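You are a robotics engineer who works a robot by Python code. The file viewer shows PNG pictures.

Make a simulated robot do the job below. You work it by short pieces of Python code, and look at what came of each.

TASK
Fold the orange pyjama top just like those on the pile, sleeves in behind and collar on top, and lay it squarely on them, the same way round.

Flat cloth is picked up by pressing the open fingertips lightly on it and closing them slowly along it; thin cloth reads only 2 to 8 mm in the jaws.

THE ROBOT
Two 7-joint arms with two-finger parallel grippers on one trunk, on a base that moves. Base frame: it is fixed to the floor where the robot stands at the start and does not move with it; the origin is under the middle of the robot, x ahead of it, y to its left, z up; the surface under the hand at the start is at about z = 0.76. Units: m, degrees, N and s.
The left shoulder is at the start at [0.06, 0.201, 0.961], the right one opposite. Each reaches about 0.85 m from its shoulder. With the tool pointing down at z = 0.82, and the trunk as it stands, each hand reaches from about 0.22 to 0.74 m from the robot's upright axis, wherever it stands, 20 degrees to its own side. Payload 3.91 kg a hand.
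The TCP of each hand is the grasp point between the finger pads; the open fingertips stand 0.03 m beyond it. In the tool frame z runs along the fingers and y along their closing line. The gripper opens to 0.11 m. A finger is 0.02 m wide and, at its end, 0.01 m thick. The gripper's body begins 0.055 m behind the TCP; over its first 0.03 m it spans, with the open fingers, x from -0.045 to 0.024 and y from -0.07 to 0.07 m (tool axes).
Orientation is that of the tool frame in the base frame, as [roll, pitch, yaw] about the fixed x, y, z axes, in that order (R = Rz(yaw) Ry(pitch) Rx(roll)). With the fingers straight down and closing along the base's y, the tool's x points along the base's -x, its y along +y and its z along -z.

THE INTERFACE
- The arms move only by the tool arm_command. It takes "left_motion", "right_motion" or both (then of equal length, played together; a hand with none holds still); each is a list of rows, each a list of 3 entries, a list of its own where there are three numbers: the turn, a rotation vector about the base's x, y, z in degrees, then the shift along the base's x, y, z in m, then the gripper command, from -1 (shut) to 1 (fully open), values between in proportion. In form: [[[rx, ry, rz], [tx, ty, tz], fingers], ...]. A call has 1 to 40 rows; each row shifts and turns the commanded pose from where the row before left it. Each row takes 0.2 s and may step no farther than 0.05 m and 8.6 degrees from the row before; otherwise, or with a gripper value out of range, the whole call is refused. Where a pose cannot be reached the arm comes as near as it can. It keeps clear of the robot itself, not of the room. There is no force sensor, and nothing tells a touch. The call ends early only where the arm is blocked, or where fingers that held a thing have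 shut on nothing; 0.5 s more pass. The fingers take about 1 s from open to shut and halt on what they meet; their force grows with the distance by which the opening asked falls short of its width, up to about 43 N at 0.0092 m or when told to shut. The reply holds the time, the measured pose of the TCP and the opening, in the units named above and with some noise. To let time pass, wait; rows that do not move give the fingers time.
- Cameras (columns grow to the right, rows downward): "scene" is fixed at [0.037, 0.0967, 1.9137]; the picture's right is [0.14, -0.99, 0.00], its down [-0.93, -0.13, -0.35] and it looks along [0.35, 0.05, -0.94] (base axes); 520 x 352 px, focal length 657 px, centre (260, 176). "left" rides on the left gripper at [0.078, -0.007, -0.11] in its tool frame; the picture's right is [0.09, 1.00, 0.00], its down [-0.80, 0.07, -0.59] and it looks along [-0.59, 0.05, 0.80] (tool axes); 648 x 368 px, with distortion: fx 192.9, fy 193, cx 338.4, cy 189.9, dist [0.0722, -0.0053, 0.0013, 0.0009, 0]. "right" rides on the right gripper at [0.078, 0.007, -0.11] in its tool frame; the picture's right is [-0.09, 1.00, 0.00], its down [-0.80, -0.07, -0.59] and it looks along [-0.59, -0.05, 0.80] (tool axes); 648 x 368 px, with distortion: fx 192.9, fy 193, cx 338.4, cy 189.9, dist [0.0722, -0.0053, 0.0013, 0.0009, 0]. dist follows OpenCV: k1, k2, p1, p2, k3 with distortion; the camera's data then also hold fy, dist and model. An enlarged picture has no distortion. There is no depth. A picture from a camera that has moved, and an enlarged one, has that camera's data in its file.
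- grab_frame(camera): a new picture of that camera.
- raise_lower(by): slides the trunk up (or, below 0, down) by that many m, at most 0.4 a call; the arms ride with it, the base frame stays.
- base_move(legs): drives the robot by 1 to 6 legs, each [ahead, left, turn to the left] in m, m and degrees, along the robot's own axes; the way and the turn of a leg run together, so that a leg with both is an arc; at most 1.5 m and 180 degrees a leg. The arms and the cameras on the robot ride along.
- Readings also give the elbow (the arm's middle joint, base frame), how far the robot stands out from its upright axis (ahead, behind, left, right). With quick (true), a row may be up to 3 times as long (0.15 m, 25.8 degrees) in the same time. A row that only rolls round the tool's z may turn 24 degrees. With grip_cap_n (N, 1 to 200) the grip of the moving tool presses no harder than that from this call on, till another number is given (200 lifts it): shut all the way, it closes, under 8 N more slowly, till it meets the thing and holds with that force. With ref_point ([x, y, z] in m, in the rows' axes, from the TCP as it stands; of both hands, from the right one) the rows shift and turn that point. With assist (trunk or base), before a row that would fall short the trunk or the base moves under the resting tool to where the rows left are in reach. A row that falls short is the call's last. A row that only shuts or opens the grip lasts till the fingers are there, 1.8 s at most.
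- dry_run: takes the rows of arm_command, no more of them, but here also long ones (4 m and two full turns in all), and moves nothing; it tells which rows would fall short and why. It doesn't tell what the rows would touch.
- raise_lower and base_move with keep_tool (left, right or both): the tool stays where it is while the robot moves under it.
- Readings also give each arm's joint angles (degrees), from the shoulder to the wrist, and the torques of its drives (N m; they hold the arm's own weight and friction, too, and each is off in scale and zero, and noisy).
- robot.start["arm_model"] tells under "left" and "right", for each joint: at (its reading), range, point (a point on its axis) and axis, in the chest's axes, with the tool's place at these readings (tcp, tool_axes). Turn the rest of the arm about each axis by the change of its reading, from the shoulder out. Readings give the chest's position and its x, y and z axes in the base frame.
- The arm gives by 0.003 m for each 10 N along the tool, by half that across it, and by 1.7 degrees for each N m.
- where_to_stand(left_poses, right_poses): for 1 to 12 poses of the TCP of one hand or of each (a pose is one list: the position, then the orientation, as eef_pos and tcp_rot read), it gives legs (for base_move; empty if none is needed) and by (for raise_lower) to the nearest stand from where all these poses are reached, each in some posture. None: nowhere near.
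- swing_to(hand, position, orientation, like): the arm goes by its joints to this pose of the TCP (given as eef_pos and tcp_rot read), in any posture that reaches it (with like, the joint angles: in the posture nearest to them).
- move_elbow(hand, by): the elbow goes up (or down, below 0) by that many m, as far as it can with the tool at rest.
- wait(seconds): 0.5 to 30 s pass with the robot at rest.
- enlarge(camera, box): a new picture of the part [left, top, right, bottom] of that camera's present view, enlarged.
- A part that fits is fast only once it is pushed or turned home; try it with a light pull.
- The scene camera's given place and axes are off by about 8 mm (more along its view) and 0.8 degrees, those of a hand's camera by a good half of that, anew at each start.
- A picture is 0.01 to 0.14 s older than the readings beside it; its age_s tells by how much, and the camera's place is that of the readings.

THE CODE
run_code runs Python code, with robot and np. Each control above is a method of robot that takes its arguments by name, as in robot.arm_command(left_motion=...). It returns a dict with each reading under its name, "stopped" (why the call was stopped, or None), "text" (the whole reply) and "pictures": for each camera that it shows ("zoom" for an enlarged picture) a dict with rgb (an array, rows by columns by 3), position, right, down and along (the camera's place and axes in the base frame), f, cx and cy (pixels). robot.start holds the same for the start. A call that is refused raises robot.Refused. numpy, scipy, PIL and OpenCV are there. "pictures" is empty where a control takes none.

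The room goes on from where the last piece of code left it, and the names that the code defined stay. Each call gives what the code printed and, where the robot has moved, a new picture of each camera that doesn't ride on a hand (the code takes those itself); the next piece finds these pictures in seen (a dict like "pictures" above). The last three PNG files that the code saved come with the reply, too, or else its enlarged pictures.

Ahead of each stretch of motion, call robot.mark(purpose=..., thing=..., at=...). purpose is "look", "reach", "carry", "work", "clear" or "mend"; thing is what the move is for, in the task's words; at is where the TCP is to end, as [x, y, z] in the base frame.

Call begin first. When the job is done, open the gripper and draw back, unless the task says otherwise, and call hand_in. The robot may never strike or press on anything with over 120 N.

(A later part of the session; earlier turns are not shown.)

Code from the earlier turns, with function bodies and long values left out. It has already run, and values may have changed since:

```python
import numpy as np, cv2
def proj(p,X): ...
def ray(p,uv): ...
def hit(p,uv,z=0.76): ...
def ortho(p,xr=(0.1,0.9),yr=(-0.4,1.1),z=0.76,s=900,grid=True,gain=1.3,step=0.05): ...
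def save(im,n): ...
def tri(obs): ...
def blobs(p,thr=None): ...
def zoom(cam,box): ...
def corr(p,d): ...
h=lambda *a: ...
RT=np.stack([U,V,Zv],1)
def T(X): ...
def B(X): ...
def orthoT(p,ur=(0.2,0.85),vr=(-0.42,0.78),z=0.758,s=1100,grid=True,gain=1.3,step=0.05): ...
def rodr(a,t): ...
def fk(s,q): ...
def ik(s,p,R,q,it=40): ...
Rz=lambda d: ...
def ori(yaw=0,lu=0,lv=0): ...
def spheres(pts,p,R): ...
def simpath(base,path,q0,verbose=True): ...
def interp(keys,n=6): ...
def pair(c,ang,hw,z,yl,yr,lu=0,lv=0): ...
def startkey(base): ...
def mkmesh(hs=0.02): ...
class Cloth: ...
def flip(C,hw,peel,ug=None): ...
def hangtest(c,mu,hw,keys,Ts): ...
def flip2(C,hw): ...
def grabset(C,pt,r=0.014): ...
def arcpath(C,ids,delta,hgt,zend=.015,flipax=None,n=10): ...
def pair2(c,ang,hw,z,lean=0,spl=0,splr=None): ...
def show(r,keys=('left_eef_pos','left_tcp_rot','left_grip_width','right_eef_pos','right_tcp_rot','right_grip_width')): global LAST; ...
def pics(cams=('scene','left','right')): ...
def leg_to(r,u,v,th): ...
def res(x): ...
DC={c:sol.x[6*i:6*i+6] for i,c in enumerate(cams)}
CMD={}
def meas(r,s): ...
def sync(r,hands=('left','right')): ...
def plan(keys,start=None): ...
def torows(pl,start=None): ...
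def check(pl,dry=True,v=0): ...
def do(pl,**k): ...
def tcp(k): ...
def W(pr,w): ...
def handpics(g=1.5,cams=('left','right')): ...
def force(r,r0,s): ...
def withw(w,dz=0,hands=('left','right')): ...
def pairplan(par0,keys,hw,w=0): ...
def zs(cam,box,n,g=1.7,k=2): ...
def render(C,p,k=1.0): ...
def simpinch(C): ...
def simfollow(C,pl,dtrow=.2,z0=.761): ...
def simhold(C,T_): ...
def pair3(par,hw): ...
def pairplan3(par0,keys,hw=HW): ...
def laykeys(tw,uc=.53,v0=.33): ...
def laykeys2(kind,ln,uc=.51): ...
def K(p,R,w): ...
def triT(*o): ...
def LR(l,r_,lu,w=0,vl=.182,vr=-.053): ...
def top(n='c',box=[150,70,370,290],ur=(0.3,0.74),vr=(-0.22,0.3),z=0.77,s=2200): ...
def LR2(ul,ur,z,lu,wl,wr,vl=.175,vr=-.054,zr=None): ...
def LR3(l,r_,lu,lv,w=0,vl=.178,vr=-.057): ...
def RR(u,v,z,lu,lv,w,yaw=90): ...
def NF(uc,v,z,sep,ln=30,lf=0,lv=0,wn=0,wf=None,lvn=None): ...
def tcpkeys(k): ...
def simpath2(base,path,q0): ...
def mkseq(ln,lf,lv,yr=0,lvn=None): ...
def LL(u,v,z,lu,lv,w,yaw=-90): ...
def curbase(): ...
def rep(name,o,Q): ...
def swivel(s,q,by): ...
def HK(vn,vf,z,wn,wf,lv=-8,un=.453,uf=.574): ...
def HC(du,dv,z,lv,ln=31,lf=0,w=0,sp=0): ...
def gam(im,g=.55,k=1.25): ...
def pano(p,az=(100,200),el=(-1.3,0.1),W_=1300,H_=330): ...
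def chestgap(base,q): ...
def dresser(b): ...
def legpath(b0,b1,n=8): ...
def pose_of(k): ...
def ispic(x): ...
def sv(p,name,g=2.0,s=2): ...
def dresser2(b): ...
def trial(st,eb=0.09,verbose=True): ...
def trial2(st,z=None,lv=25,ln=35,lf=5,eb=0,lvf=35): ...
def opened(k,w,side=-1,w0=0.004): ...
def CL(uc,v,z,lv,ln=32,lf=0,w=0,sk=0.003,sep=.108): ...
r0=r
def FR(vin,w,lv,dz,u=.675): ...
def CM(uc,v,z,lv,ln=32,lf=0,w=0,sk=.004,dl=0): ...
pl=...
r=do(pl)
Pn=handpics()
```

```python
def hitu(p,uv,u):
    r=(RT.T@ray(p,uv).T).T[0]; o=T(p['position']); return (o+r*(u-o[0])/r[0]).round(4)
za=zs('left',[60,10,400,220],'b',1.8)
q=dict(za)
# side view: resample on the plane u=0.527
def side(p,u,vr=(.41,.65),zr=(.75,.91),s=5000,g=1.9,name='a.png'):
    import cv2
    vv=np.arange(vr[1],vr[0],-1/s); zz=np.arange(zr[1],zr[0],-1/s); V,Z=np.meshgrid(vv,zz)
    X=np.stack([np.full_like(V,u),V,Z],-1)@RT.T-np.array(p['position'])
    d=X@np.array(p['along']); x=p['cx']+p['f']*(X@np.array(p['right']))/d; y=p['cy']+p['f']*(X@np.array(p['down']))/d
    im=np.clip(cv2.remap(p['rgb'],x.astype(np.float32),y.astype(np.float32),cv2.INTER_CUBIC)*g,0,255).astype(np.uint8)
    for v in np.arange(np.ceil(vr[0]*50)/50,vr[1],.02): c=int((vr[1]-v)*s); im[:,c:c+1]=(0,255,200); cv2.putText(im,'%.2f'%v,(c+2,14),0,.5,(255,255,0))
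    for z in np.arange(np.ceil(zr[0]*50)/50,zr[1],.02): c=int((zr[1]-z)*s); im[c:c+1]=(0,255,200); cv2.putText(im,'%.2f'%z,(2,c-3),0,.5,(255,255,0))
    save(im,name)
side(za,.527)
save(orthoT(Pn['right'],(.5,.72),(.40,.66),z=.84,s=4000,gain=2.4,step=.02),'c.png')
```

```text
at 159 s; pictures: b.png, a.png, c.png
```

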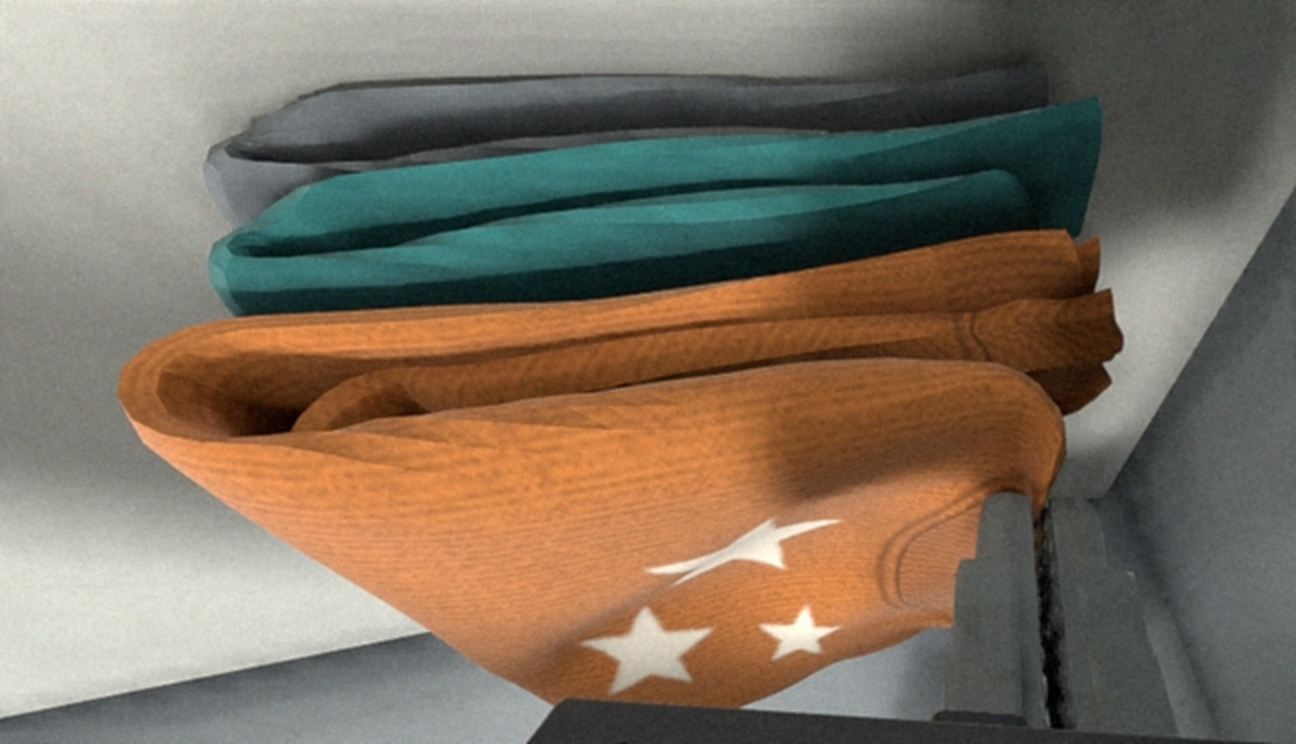

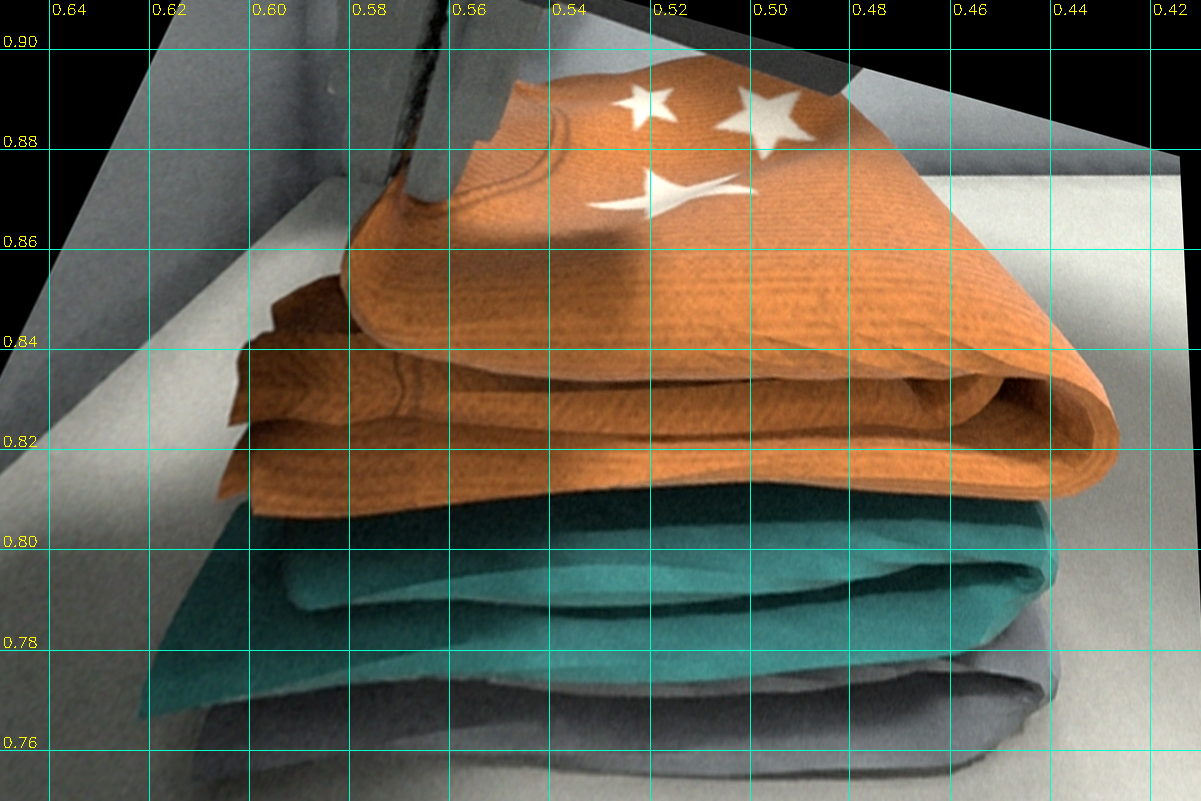

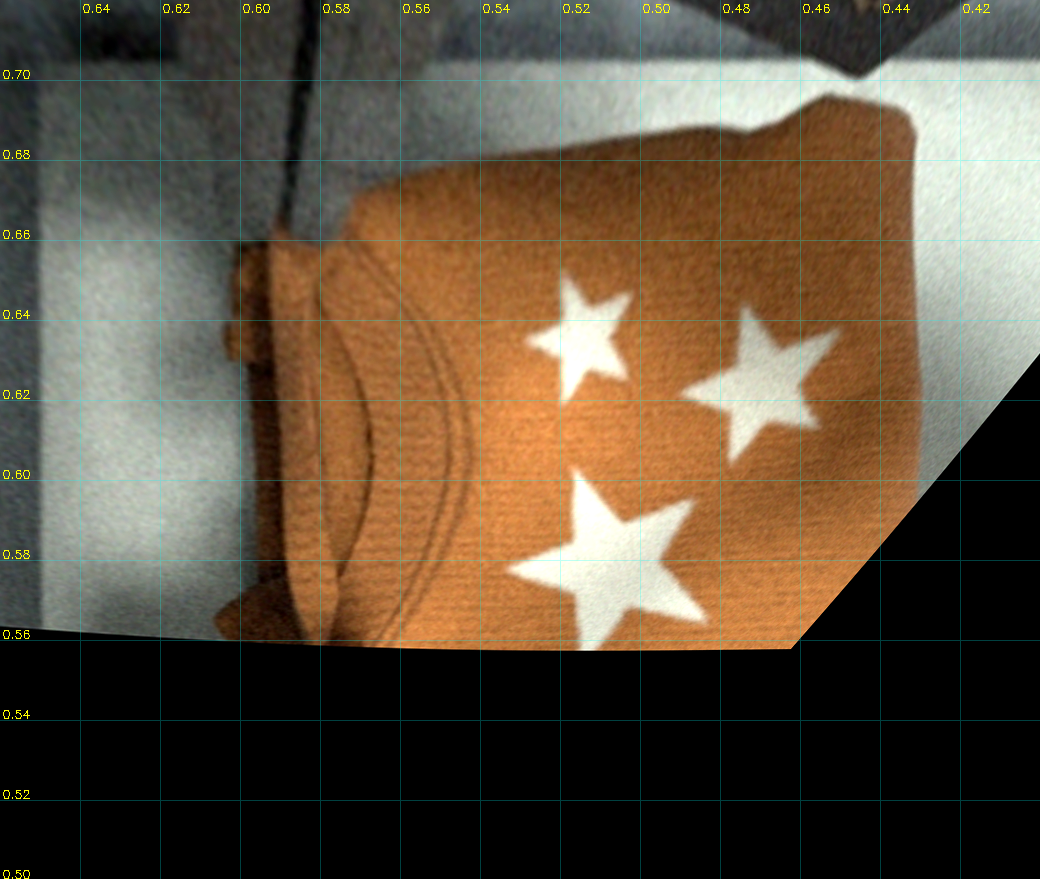

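```python
k1=CM(.602,.586,.856,23,35,3,sk=.001); k2=CM(.602,.592,.845,23,35,3,sk=0)
k2['left']=K(k2['left'][0]+[0,0,-.002],k2['left'][1],0)
pl=plan([(2,k1),(2,k2)]); p2=plan([(1,opened(k2,.014)),(2,opened(k2,.034))],start=k2)
check({s:pl[s]+p2[s] for s in pl})
```

```text
left_motion 7 max step 0.010 turn 0.5
right_motion 7 max step 0.008 turn 0.5
model: err 0.0002 0.0002 gap 0.022 (row 0) walls 0.085 0.085
every row is in reach
at 162 s; pictures: scene
```

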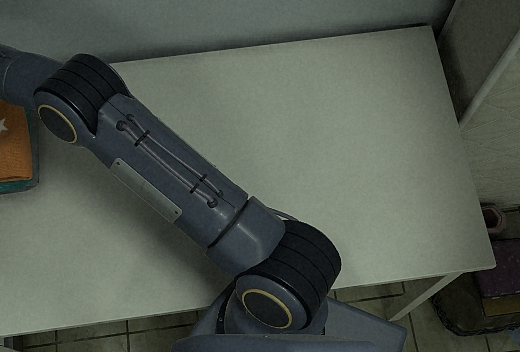

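```python
r=do(pl); Pn=pics(); za=zs('left',[40,30,400,240],'b',1.8); side(za,.527)
save(orthoT(Pn['right'],(.5,.72),(.40,.66),z=.84,s=4000,gain=2.4,step=.02),'c.png')
```

```text
t 166.4 stopped None
left T [0.5318 0.5826 0.8686] [153.7, 33.8, -172.3] w 0.0025 q [-14.3, 89.3, 40.0, 45.1, -93.0, 38.0, 10.8] tq [-6.96, -30.93, 2.76, -4.04, -0.62, -0.5, -0.02] elb [0.12 0.47 1.11]
right T [0.6522 0.5821 0.8731] [157.0, 2.8, -164.9] w 0.0012 q [8.5, 73.2, -5.4, 31.3, -1.7, 52.7, 47.7] tq [-7.36, -20.77, 0.81, -6.35, 0.28, -0.36, 0.11] elb [0.46 0.26 1.16]
left tip [0.5485 0.5937 0.8463] off [-1.   1.7 -0.7] deg [0.1 0.1 0.1]
right tip [0.6537 0.5938 0.8455] off [-0.8  1.8  0.5] deg [-0.   0.1 -0.1]
at 167 s; pictures: scene, b.png, a.png, c.png
```

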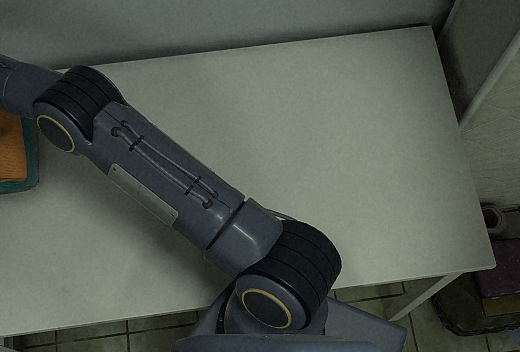

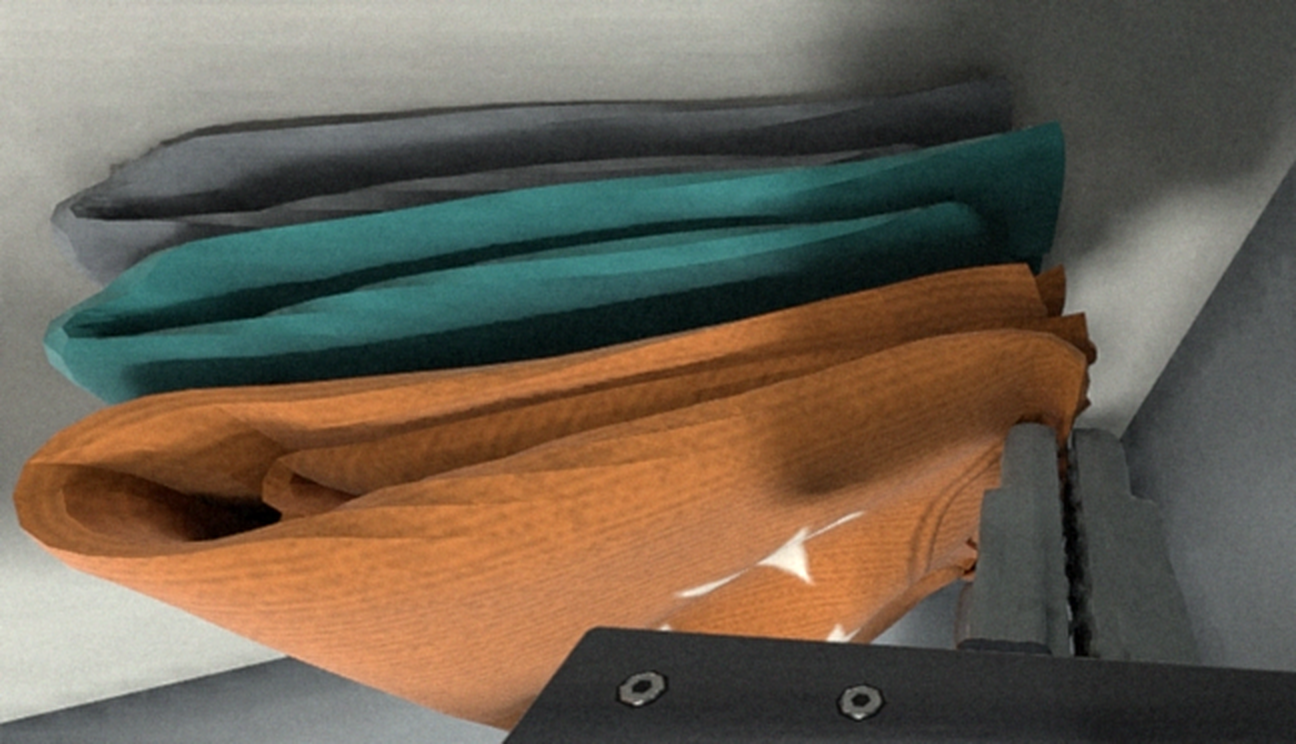

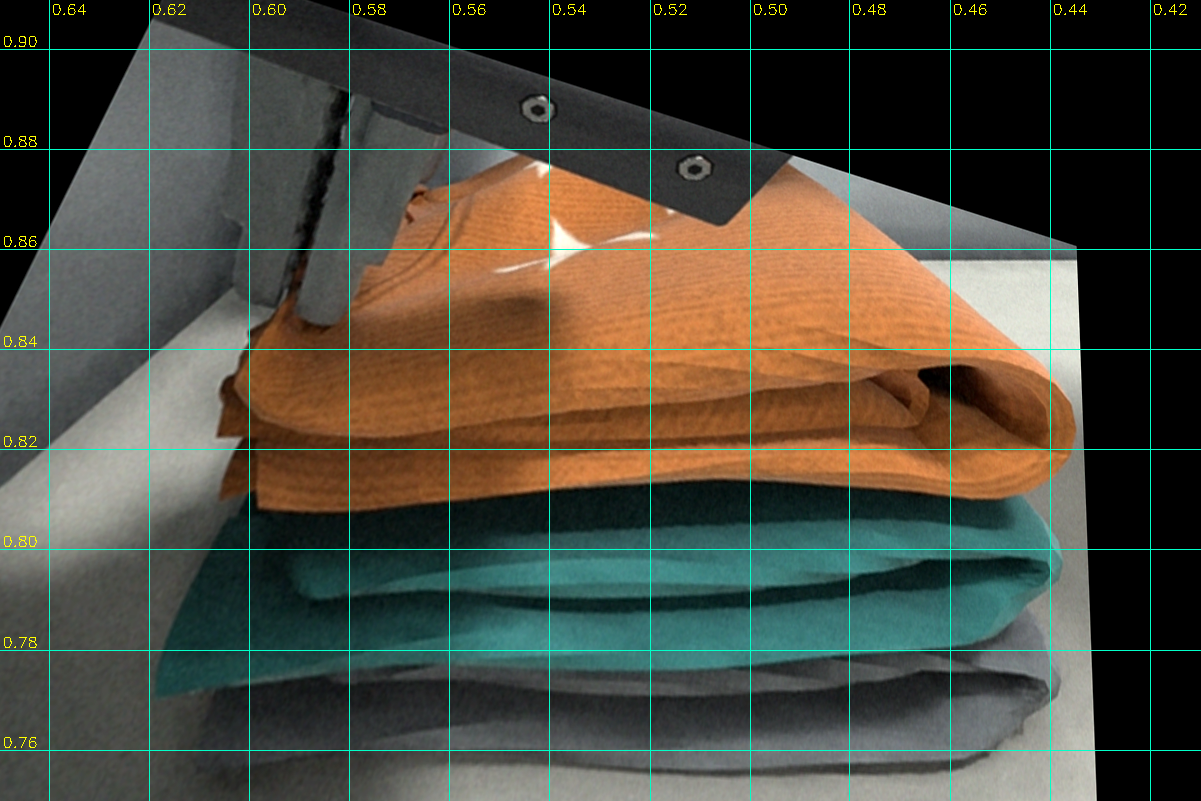

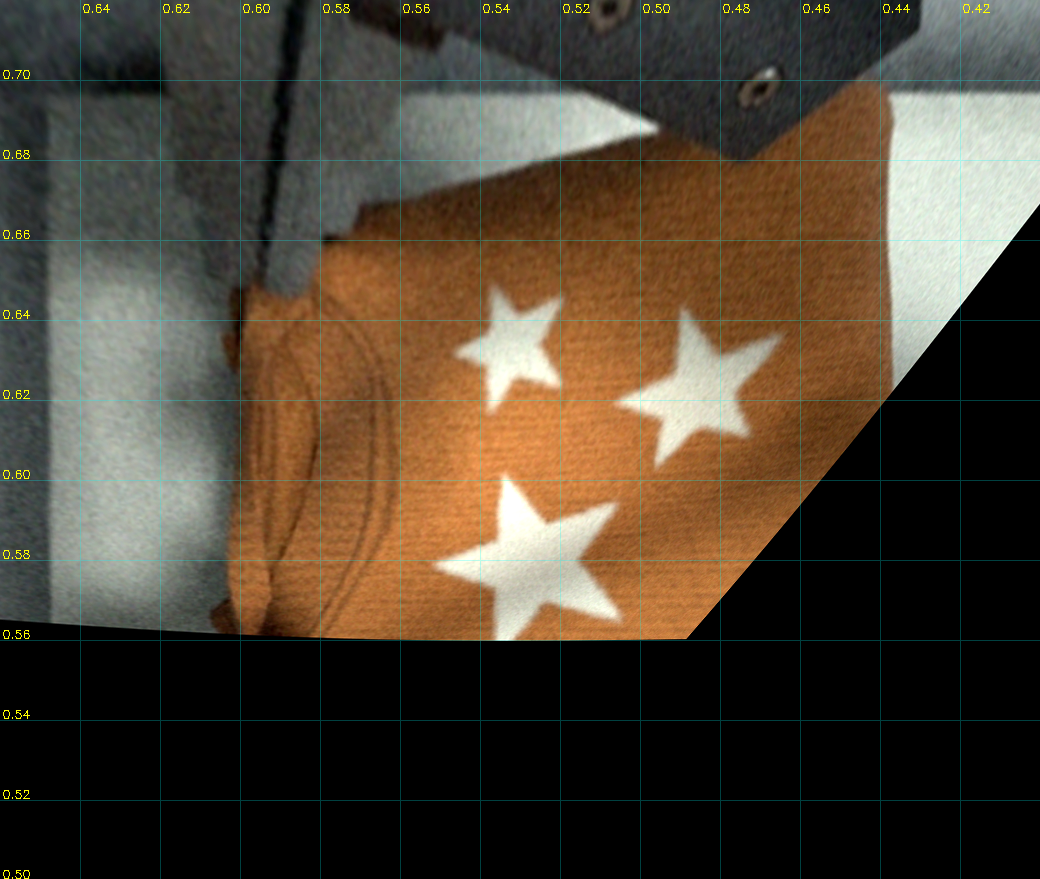

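```python
robot.mark(purpose='clear',thing='orange pyjama top',at=tcp(p2['left'][-1]))
p2=plan([(1,opened(k2,.014,w0=.002)),(2,opened(k2,.034,w0=.002))])
r=do(p2); Pn=handpics(); za=zs('left',[200,80,420,230],'b',1.9)
```

```text
t 168.2 stopped None
left T [0.5298 0.5968 0.8746] [154.0, 33.9, -172.2] w 0.0335 q [-13.5, 89.4, 41.3, 43.0, -90.7, 38.3, 6.5] tq [-7.33, -30.49, 2.74, -4.14, -0.5, -0.66, -0.02] elb [0.12 0.47 1.11]
right T [0.6513 0.5967 0.8788] [157.2, 3.2, -164.9] w 0.0339 q [7.6, 76.6, -5.8, 23.8, -1.9, 56.9, 48.8] tq [-7.57, -21.39, 0.44, -6.16, 0.28, -0.36, 0.13] elb [0.46 0.27 1.14]
left tip [0.5465 0.6077 0.8522] off [-1.1  1.  -0.6] deg [-0.2  0.   0. ]
right tip [0.653  0.6083 0.8512] off [-1.4  1.6 -0.1] deg [-0.2 -0.3 -0.1]
at 168 s; pictures: scene, left.png, right.png, b.png
```

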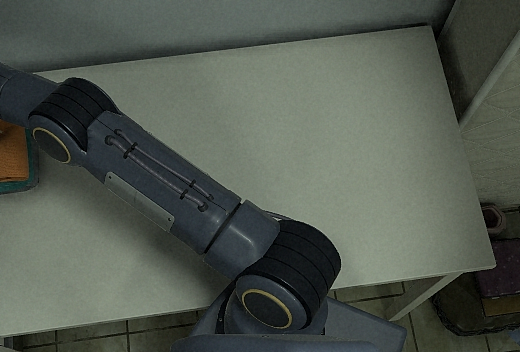

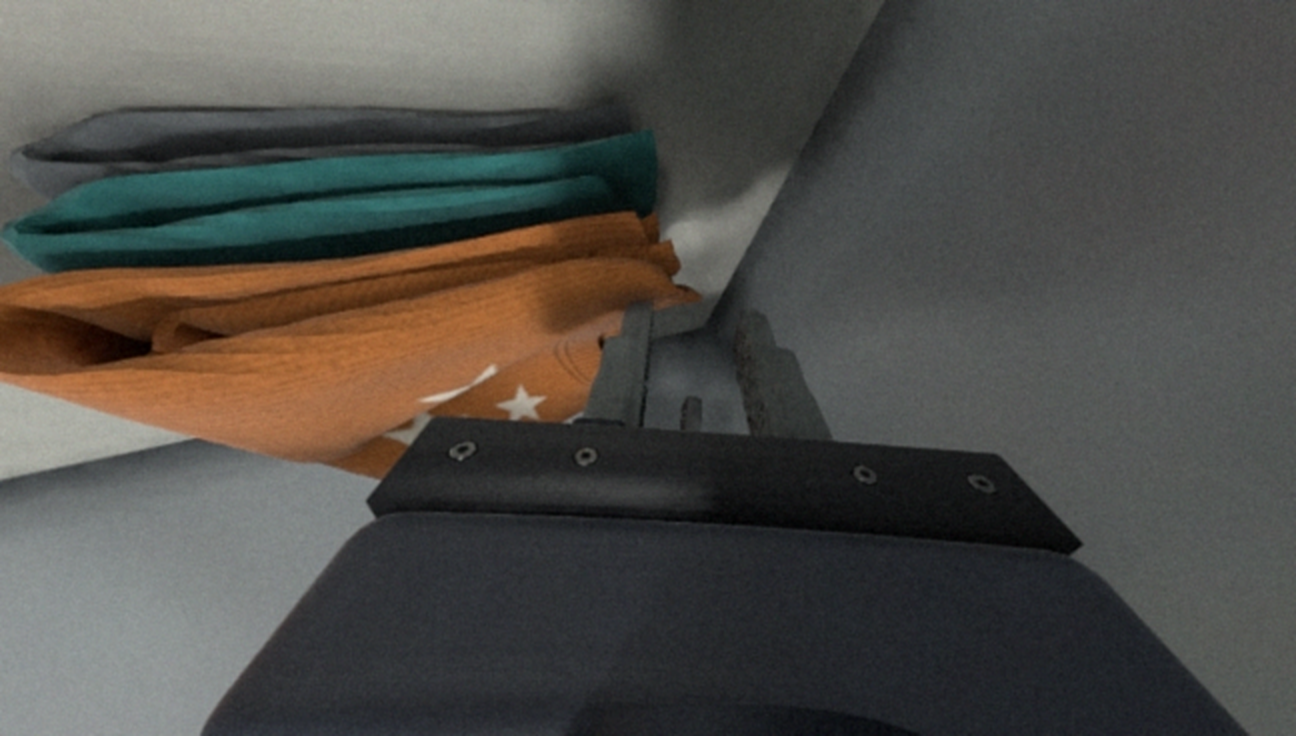

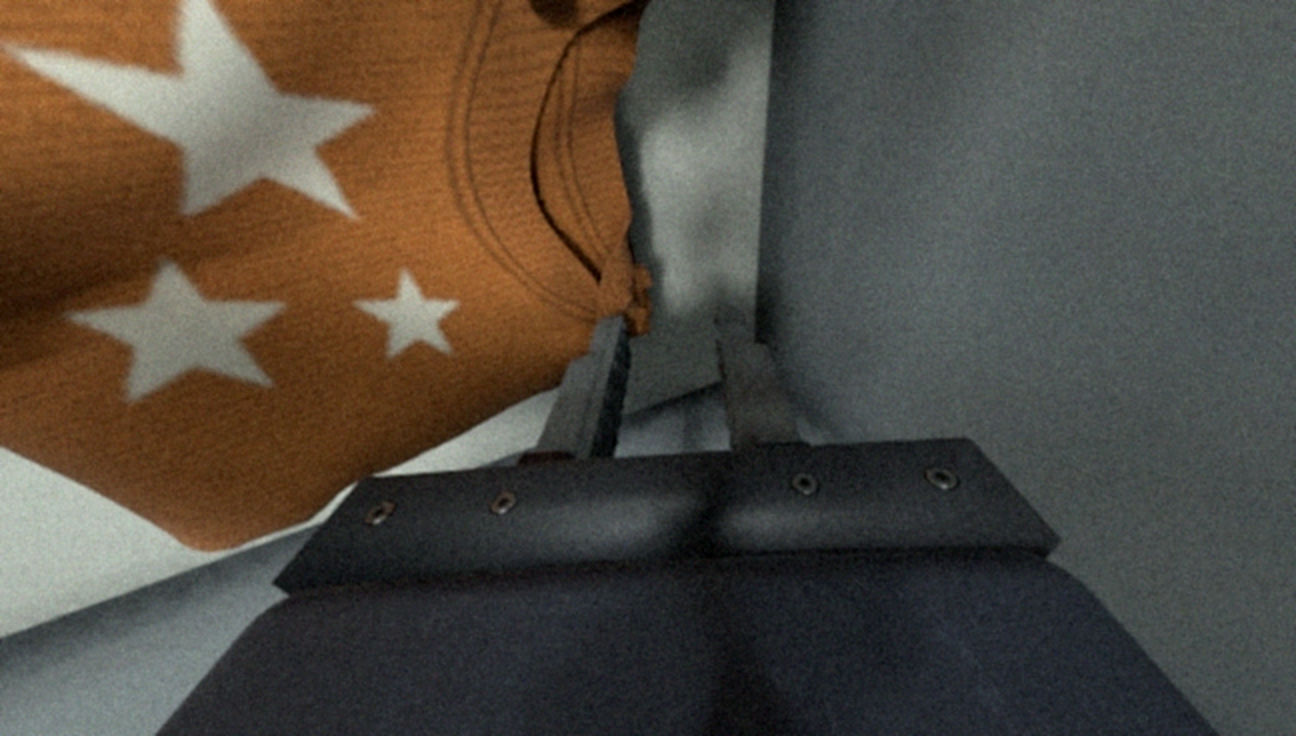

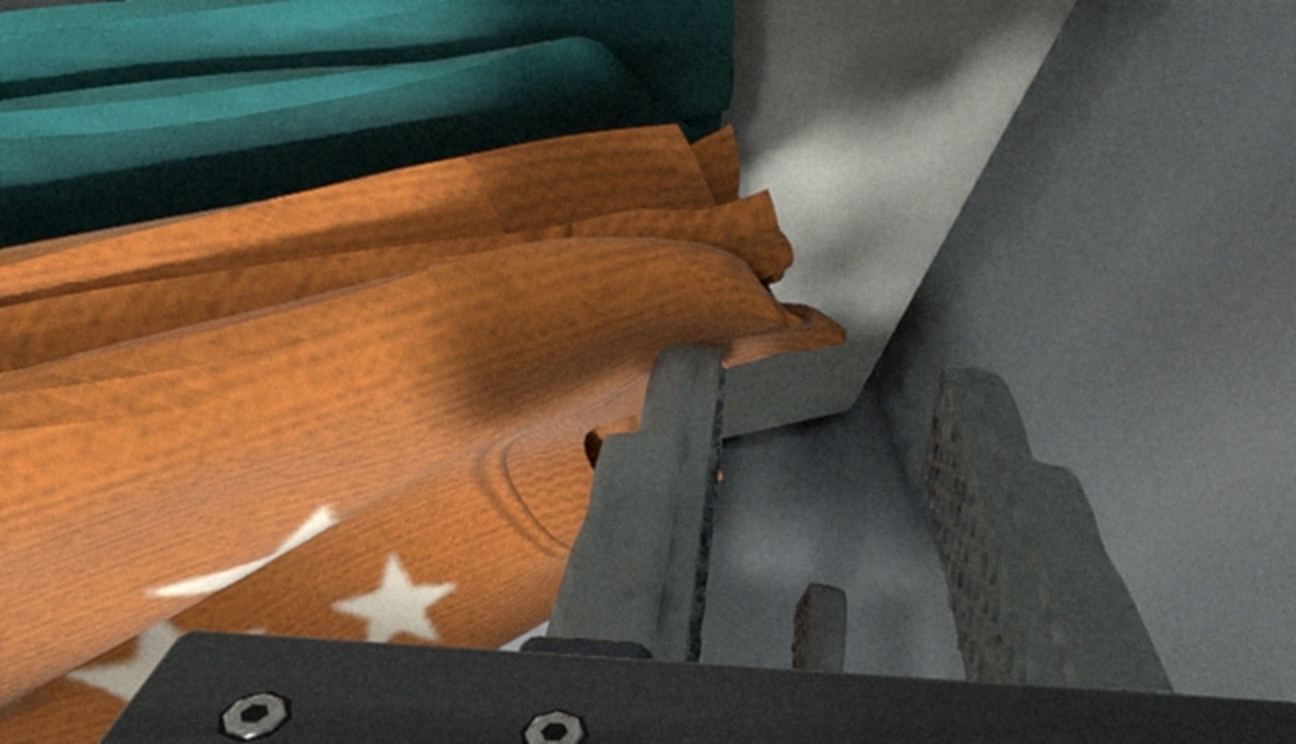

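```python
zb=zs('right',[240,90,380,200],'c',3.2)
```

```text
at 168 s; pictures: c.png
```

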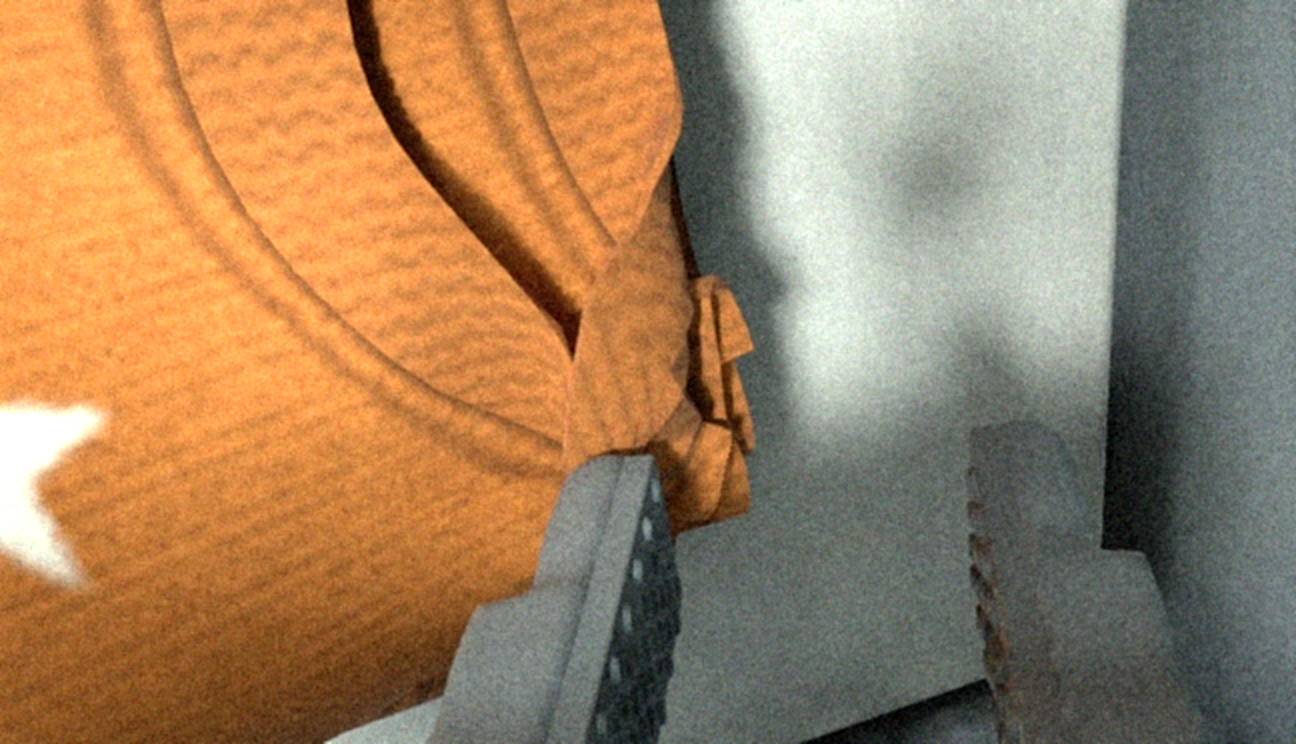

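```python
kA={s:K(CMD[s][0]+[0,-.012,.028],CMD[s][1],.034) for s in CMD}
pl=plan([(3,kA)]); check(pl,dry=False)
robot.mark(purpose='clear',thing='orange pyjama top',at=tcp(kA['left']))
r=do(pl); Pn=handpics(); zb=zs('right',[220,20,420,200],'c',2.8)
```

```text
left_motion 3 max step 0.010 turn 0.0
right_motion 3 max step 0.010 turn 0.0
model: err 0.0001 0.0001 gap 0.025 (row 0) walls 0.085 0.088
t 169.3 stopped None
left T [0.53   0.585  0.9025] [154.0, 33.9, -172.2] w 0.0335 q [-13.9, 86.4, 42.9, 46.4, -91.9, 41.1, 8.6] tq [-7.62, -29.73, 2.95, -4.44, -0.42, -0.53, -0.08] elb [0.11 0.47 1.13]
right T [0.6512 0.5846 0.9069] [157.2, 3.2, -164.9] w 0.0339 q [7.1, 70.6, -5.9, 30.8, -2.0, 55.8, 48.8] tq [-6.55, -20.34, 0.78, -6.84, 0.24, -0.23, 0.09] elb [0.46 0.26 1.17]
left tip [0.5467 0.5959 0.8801] off [-0.9  1.2 -0.7] deg [-0.2  0.   0. ]
right tip [0.6529 0.5962 0.8793] off [-1.5  1.5  0. ] deg [-0.2 -0.3 -0.1]
at 169 s; pictures: scene, left.png, right.png, c.png
```

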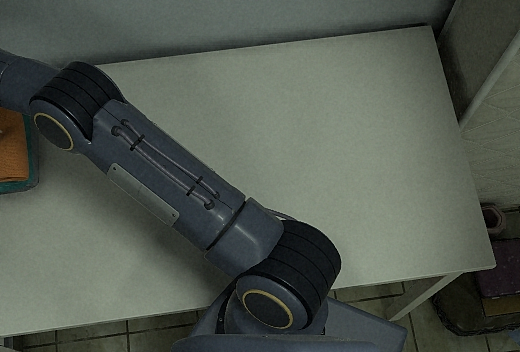

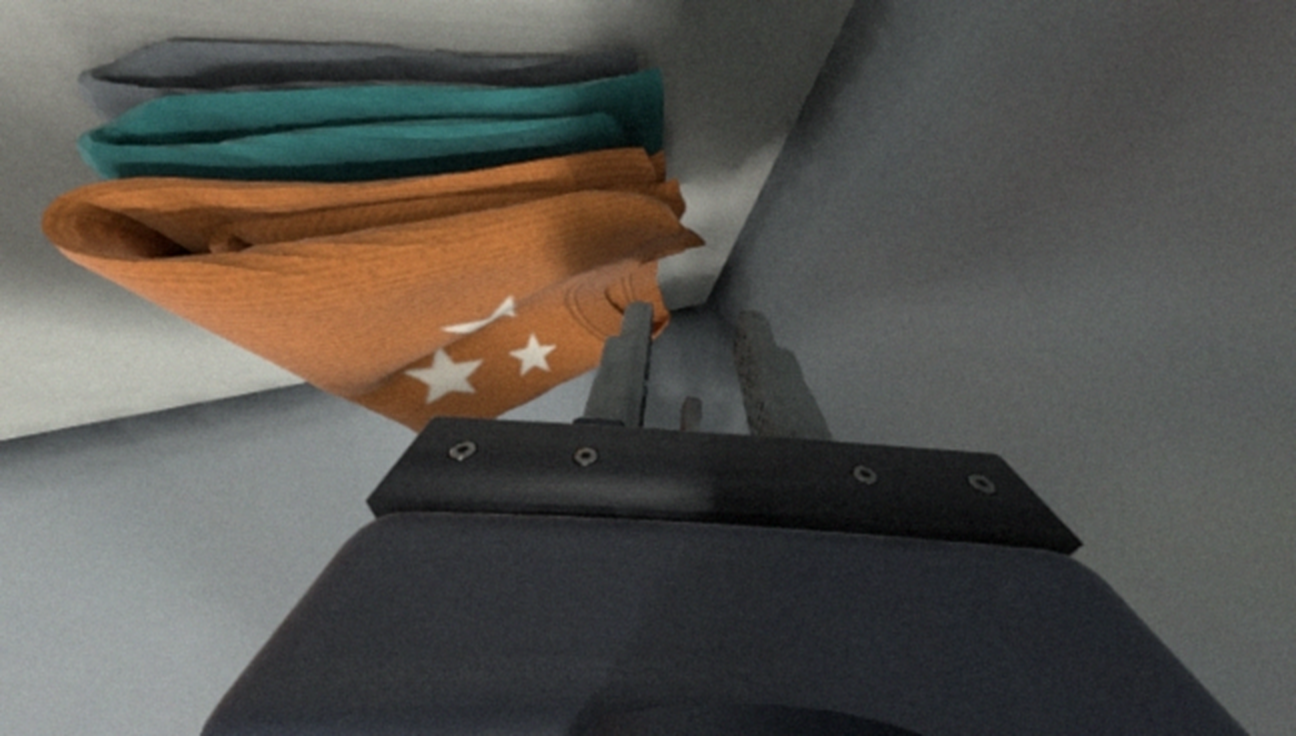

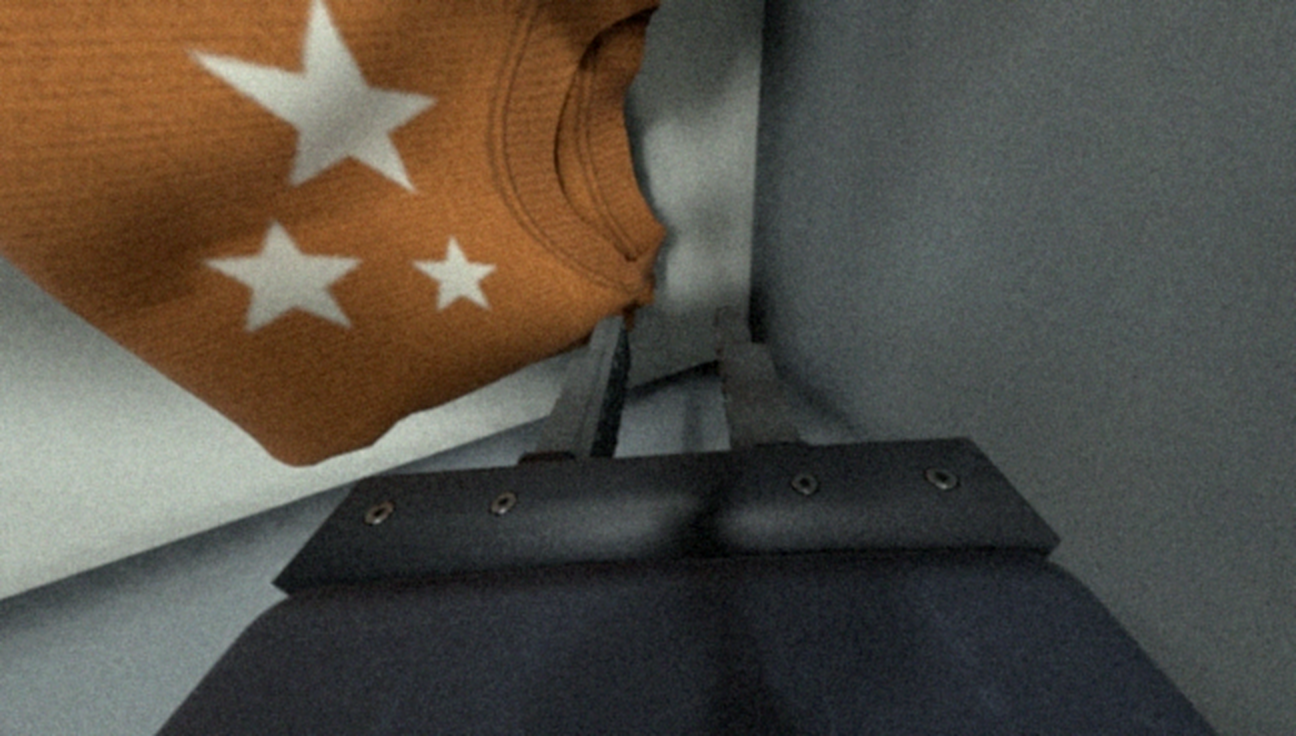

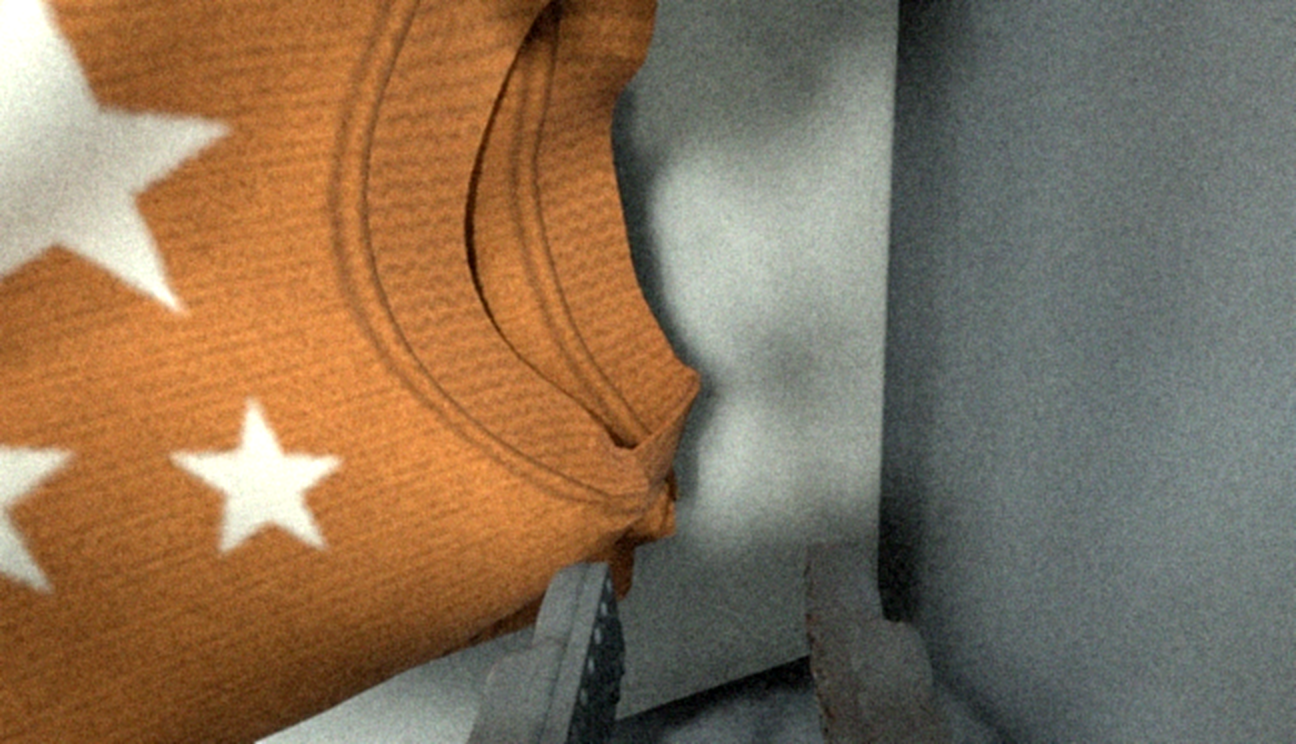

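```python
kB={'left':K([.47,.55,.93],ori(0,24,17),.07),'right':K([.63,.53,.94],ori(0,1,16),.07)}
kC={'left':K([.37,.50,.96],ori(0,12,8),.11),'right':K([.60,.47,.98],ori(0,-4,10),.11)}
pl=plan([(4,kB),(4,kC)]); check(pl)
robot.mark(purpose='clear',thing='orange pyjama top',at=tcp(kC['left']))
r=do(pl); Pn=handpics()
save(orthoT(Pn['right'],(.48,.74),(.38,.68),z=.835,s=3600,gain=2.2,step=.02),'a.png')
```

```text
left_motion 8 max step 0.029 turn 3.7
right_motion 8 max step 0.024 turn 2.0
model: err 0.0000 0.0002 gap 0.034 (row 0) walls 0.090 0.104
every row is in reach
t 171.4 stopped None
left T [0.3624 0.4971 0.989 ] [171.7, 12.2, -164.8] w 0.11 q [-4.2, 62.6, 51.7, 78.5, -70.3, 70.5, 9.3] tq [-6.62, -23.8, 3.74, -4.62, -0.22, -0.14, -0.09] elb [0.01 0.5  1.23]
right T [0.6005 0.4666 1.0097] [169.9, -4.0, -164.0] w 0.1096 q [3.7, 45.7, -7.3, 57.6, -5.4, 68.5, 51.9] tq [-5.51, -16.69, 1.42, -6.45, 0.26, -0.01, 0.07] elb [0.44 0.18 1.3 ]
left tip [0.3688 0.5014 0.96  ] off [-1.2  1.4 -0. ] deg [ 0.2 -0.2  0.3]
right tip [0.5985 0.4719 0.9802] off [-1.5  1.9  0.2] deg [ 0.1  0.  -0.2]
at 171 s; pictures: scene, left.png, right.png, a.png
```

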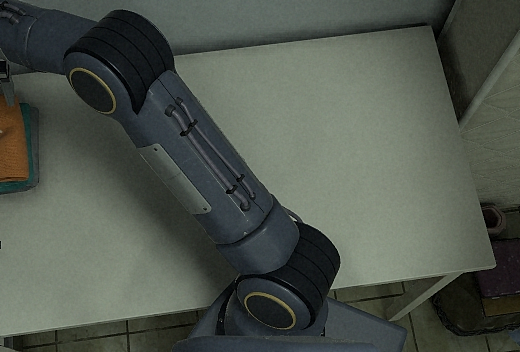

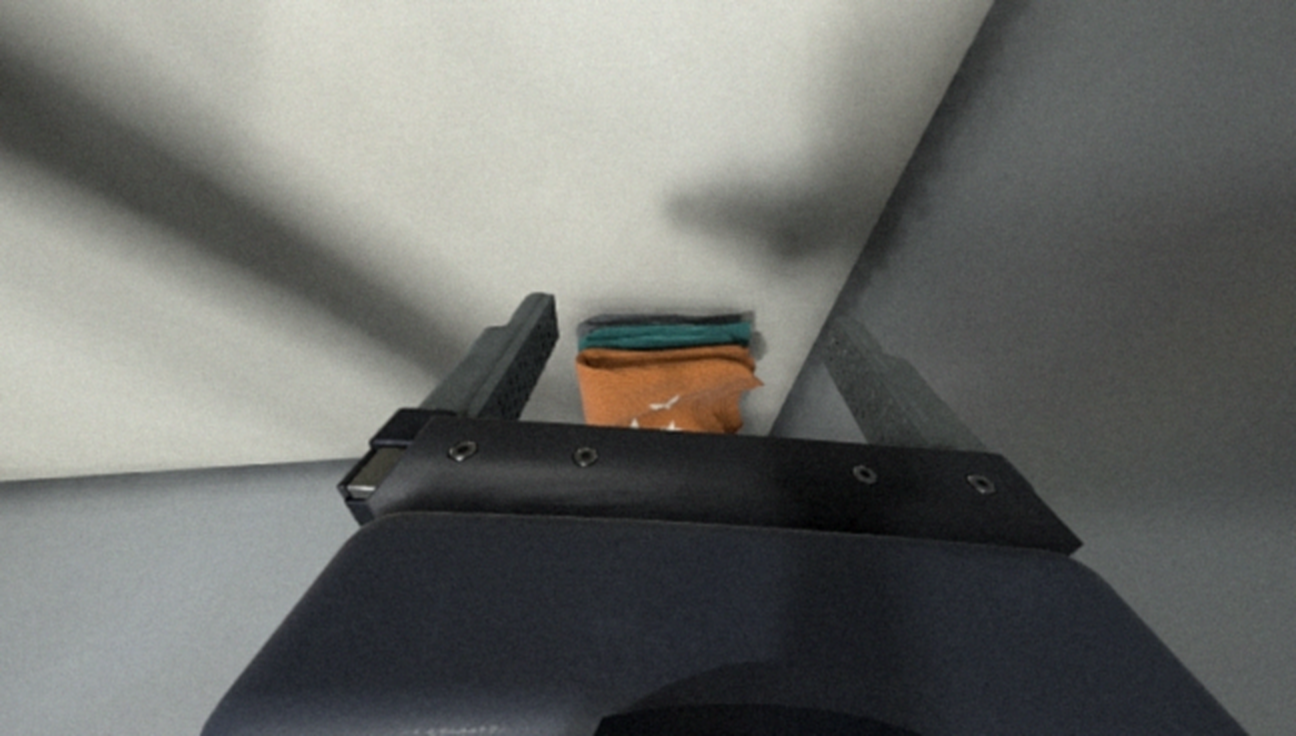

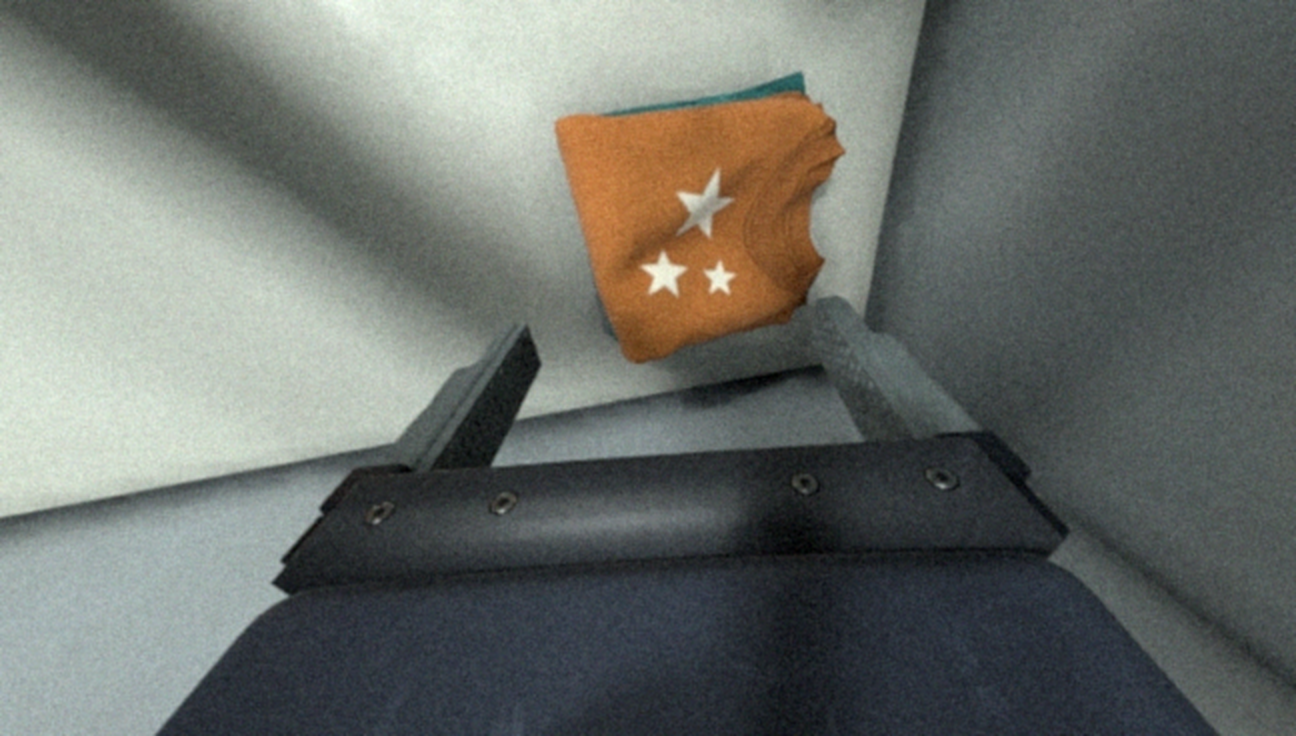

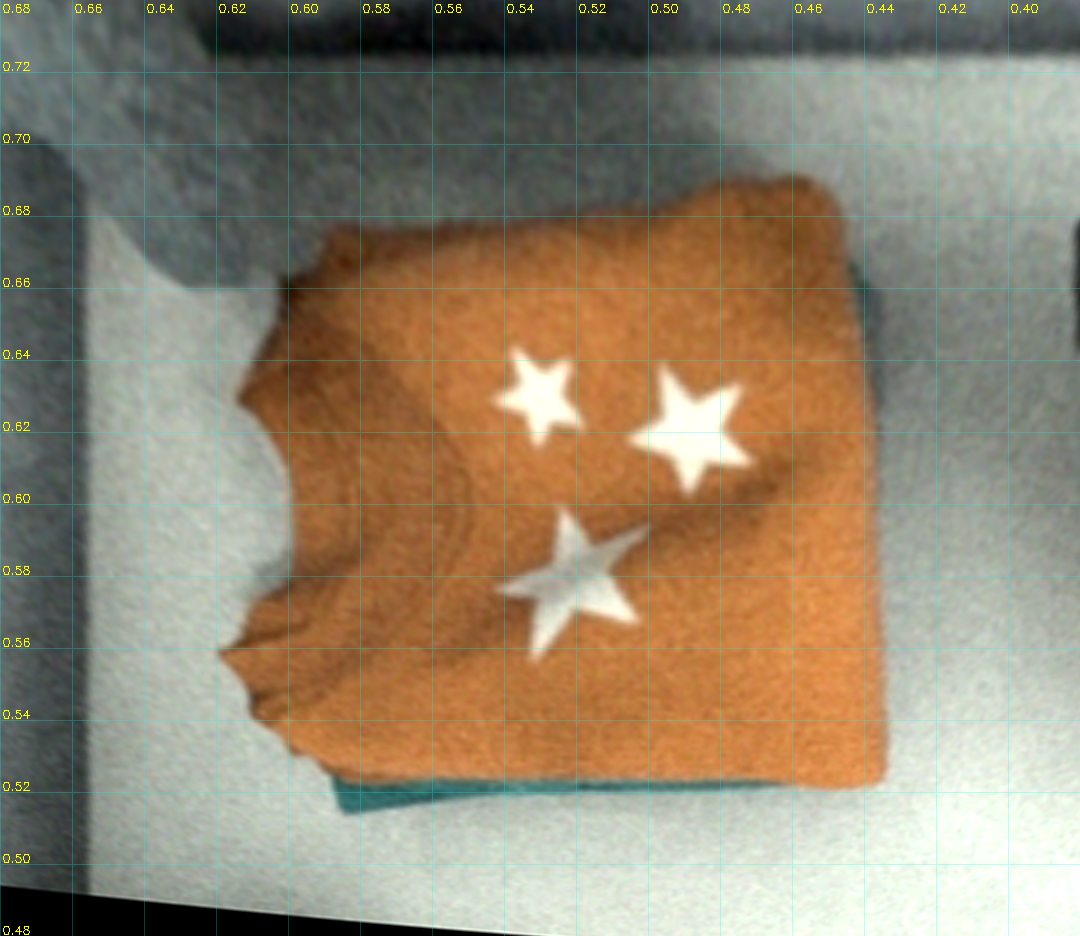

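```python
za=zs('left',[275,140,395,215],'b',1.7); zb=zs('right',[240,20,460,200],'c',2.2)
Zs=corr(zoom('scene',[0,85,110,205]),DC['scene']); save(orthoT(Zs,(.48,.74),(.38,.54),z=.82,s=3600,gain=1.9,step=.02),'a.png')
print(triT((Pn['left'],h(664,404)),(Pn['right'],h(706,205))))
print(triT((Pn['left'],h(762,383)),(Pn['right'],h(846,153))))
```

```text
(array([0.5767, 0.5212, 0.8406]), [array([0.1, 0. ]), array([-0.2,  0. ])])
(array([0.56  , 0.6243, 0.8292]), [array([-0.1, -0.1]), array([ 0.3, -0. ])])
at 171 s; pictures: b.png, c.png, a.png
```

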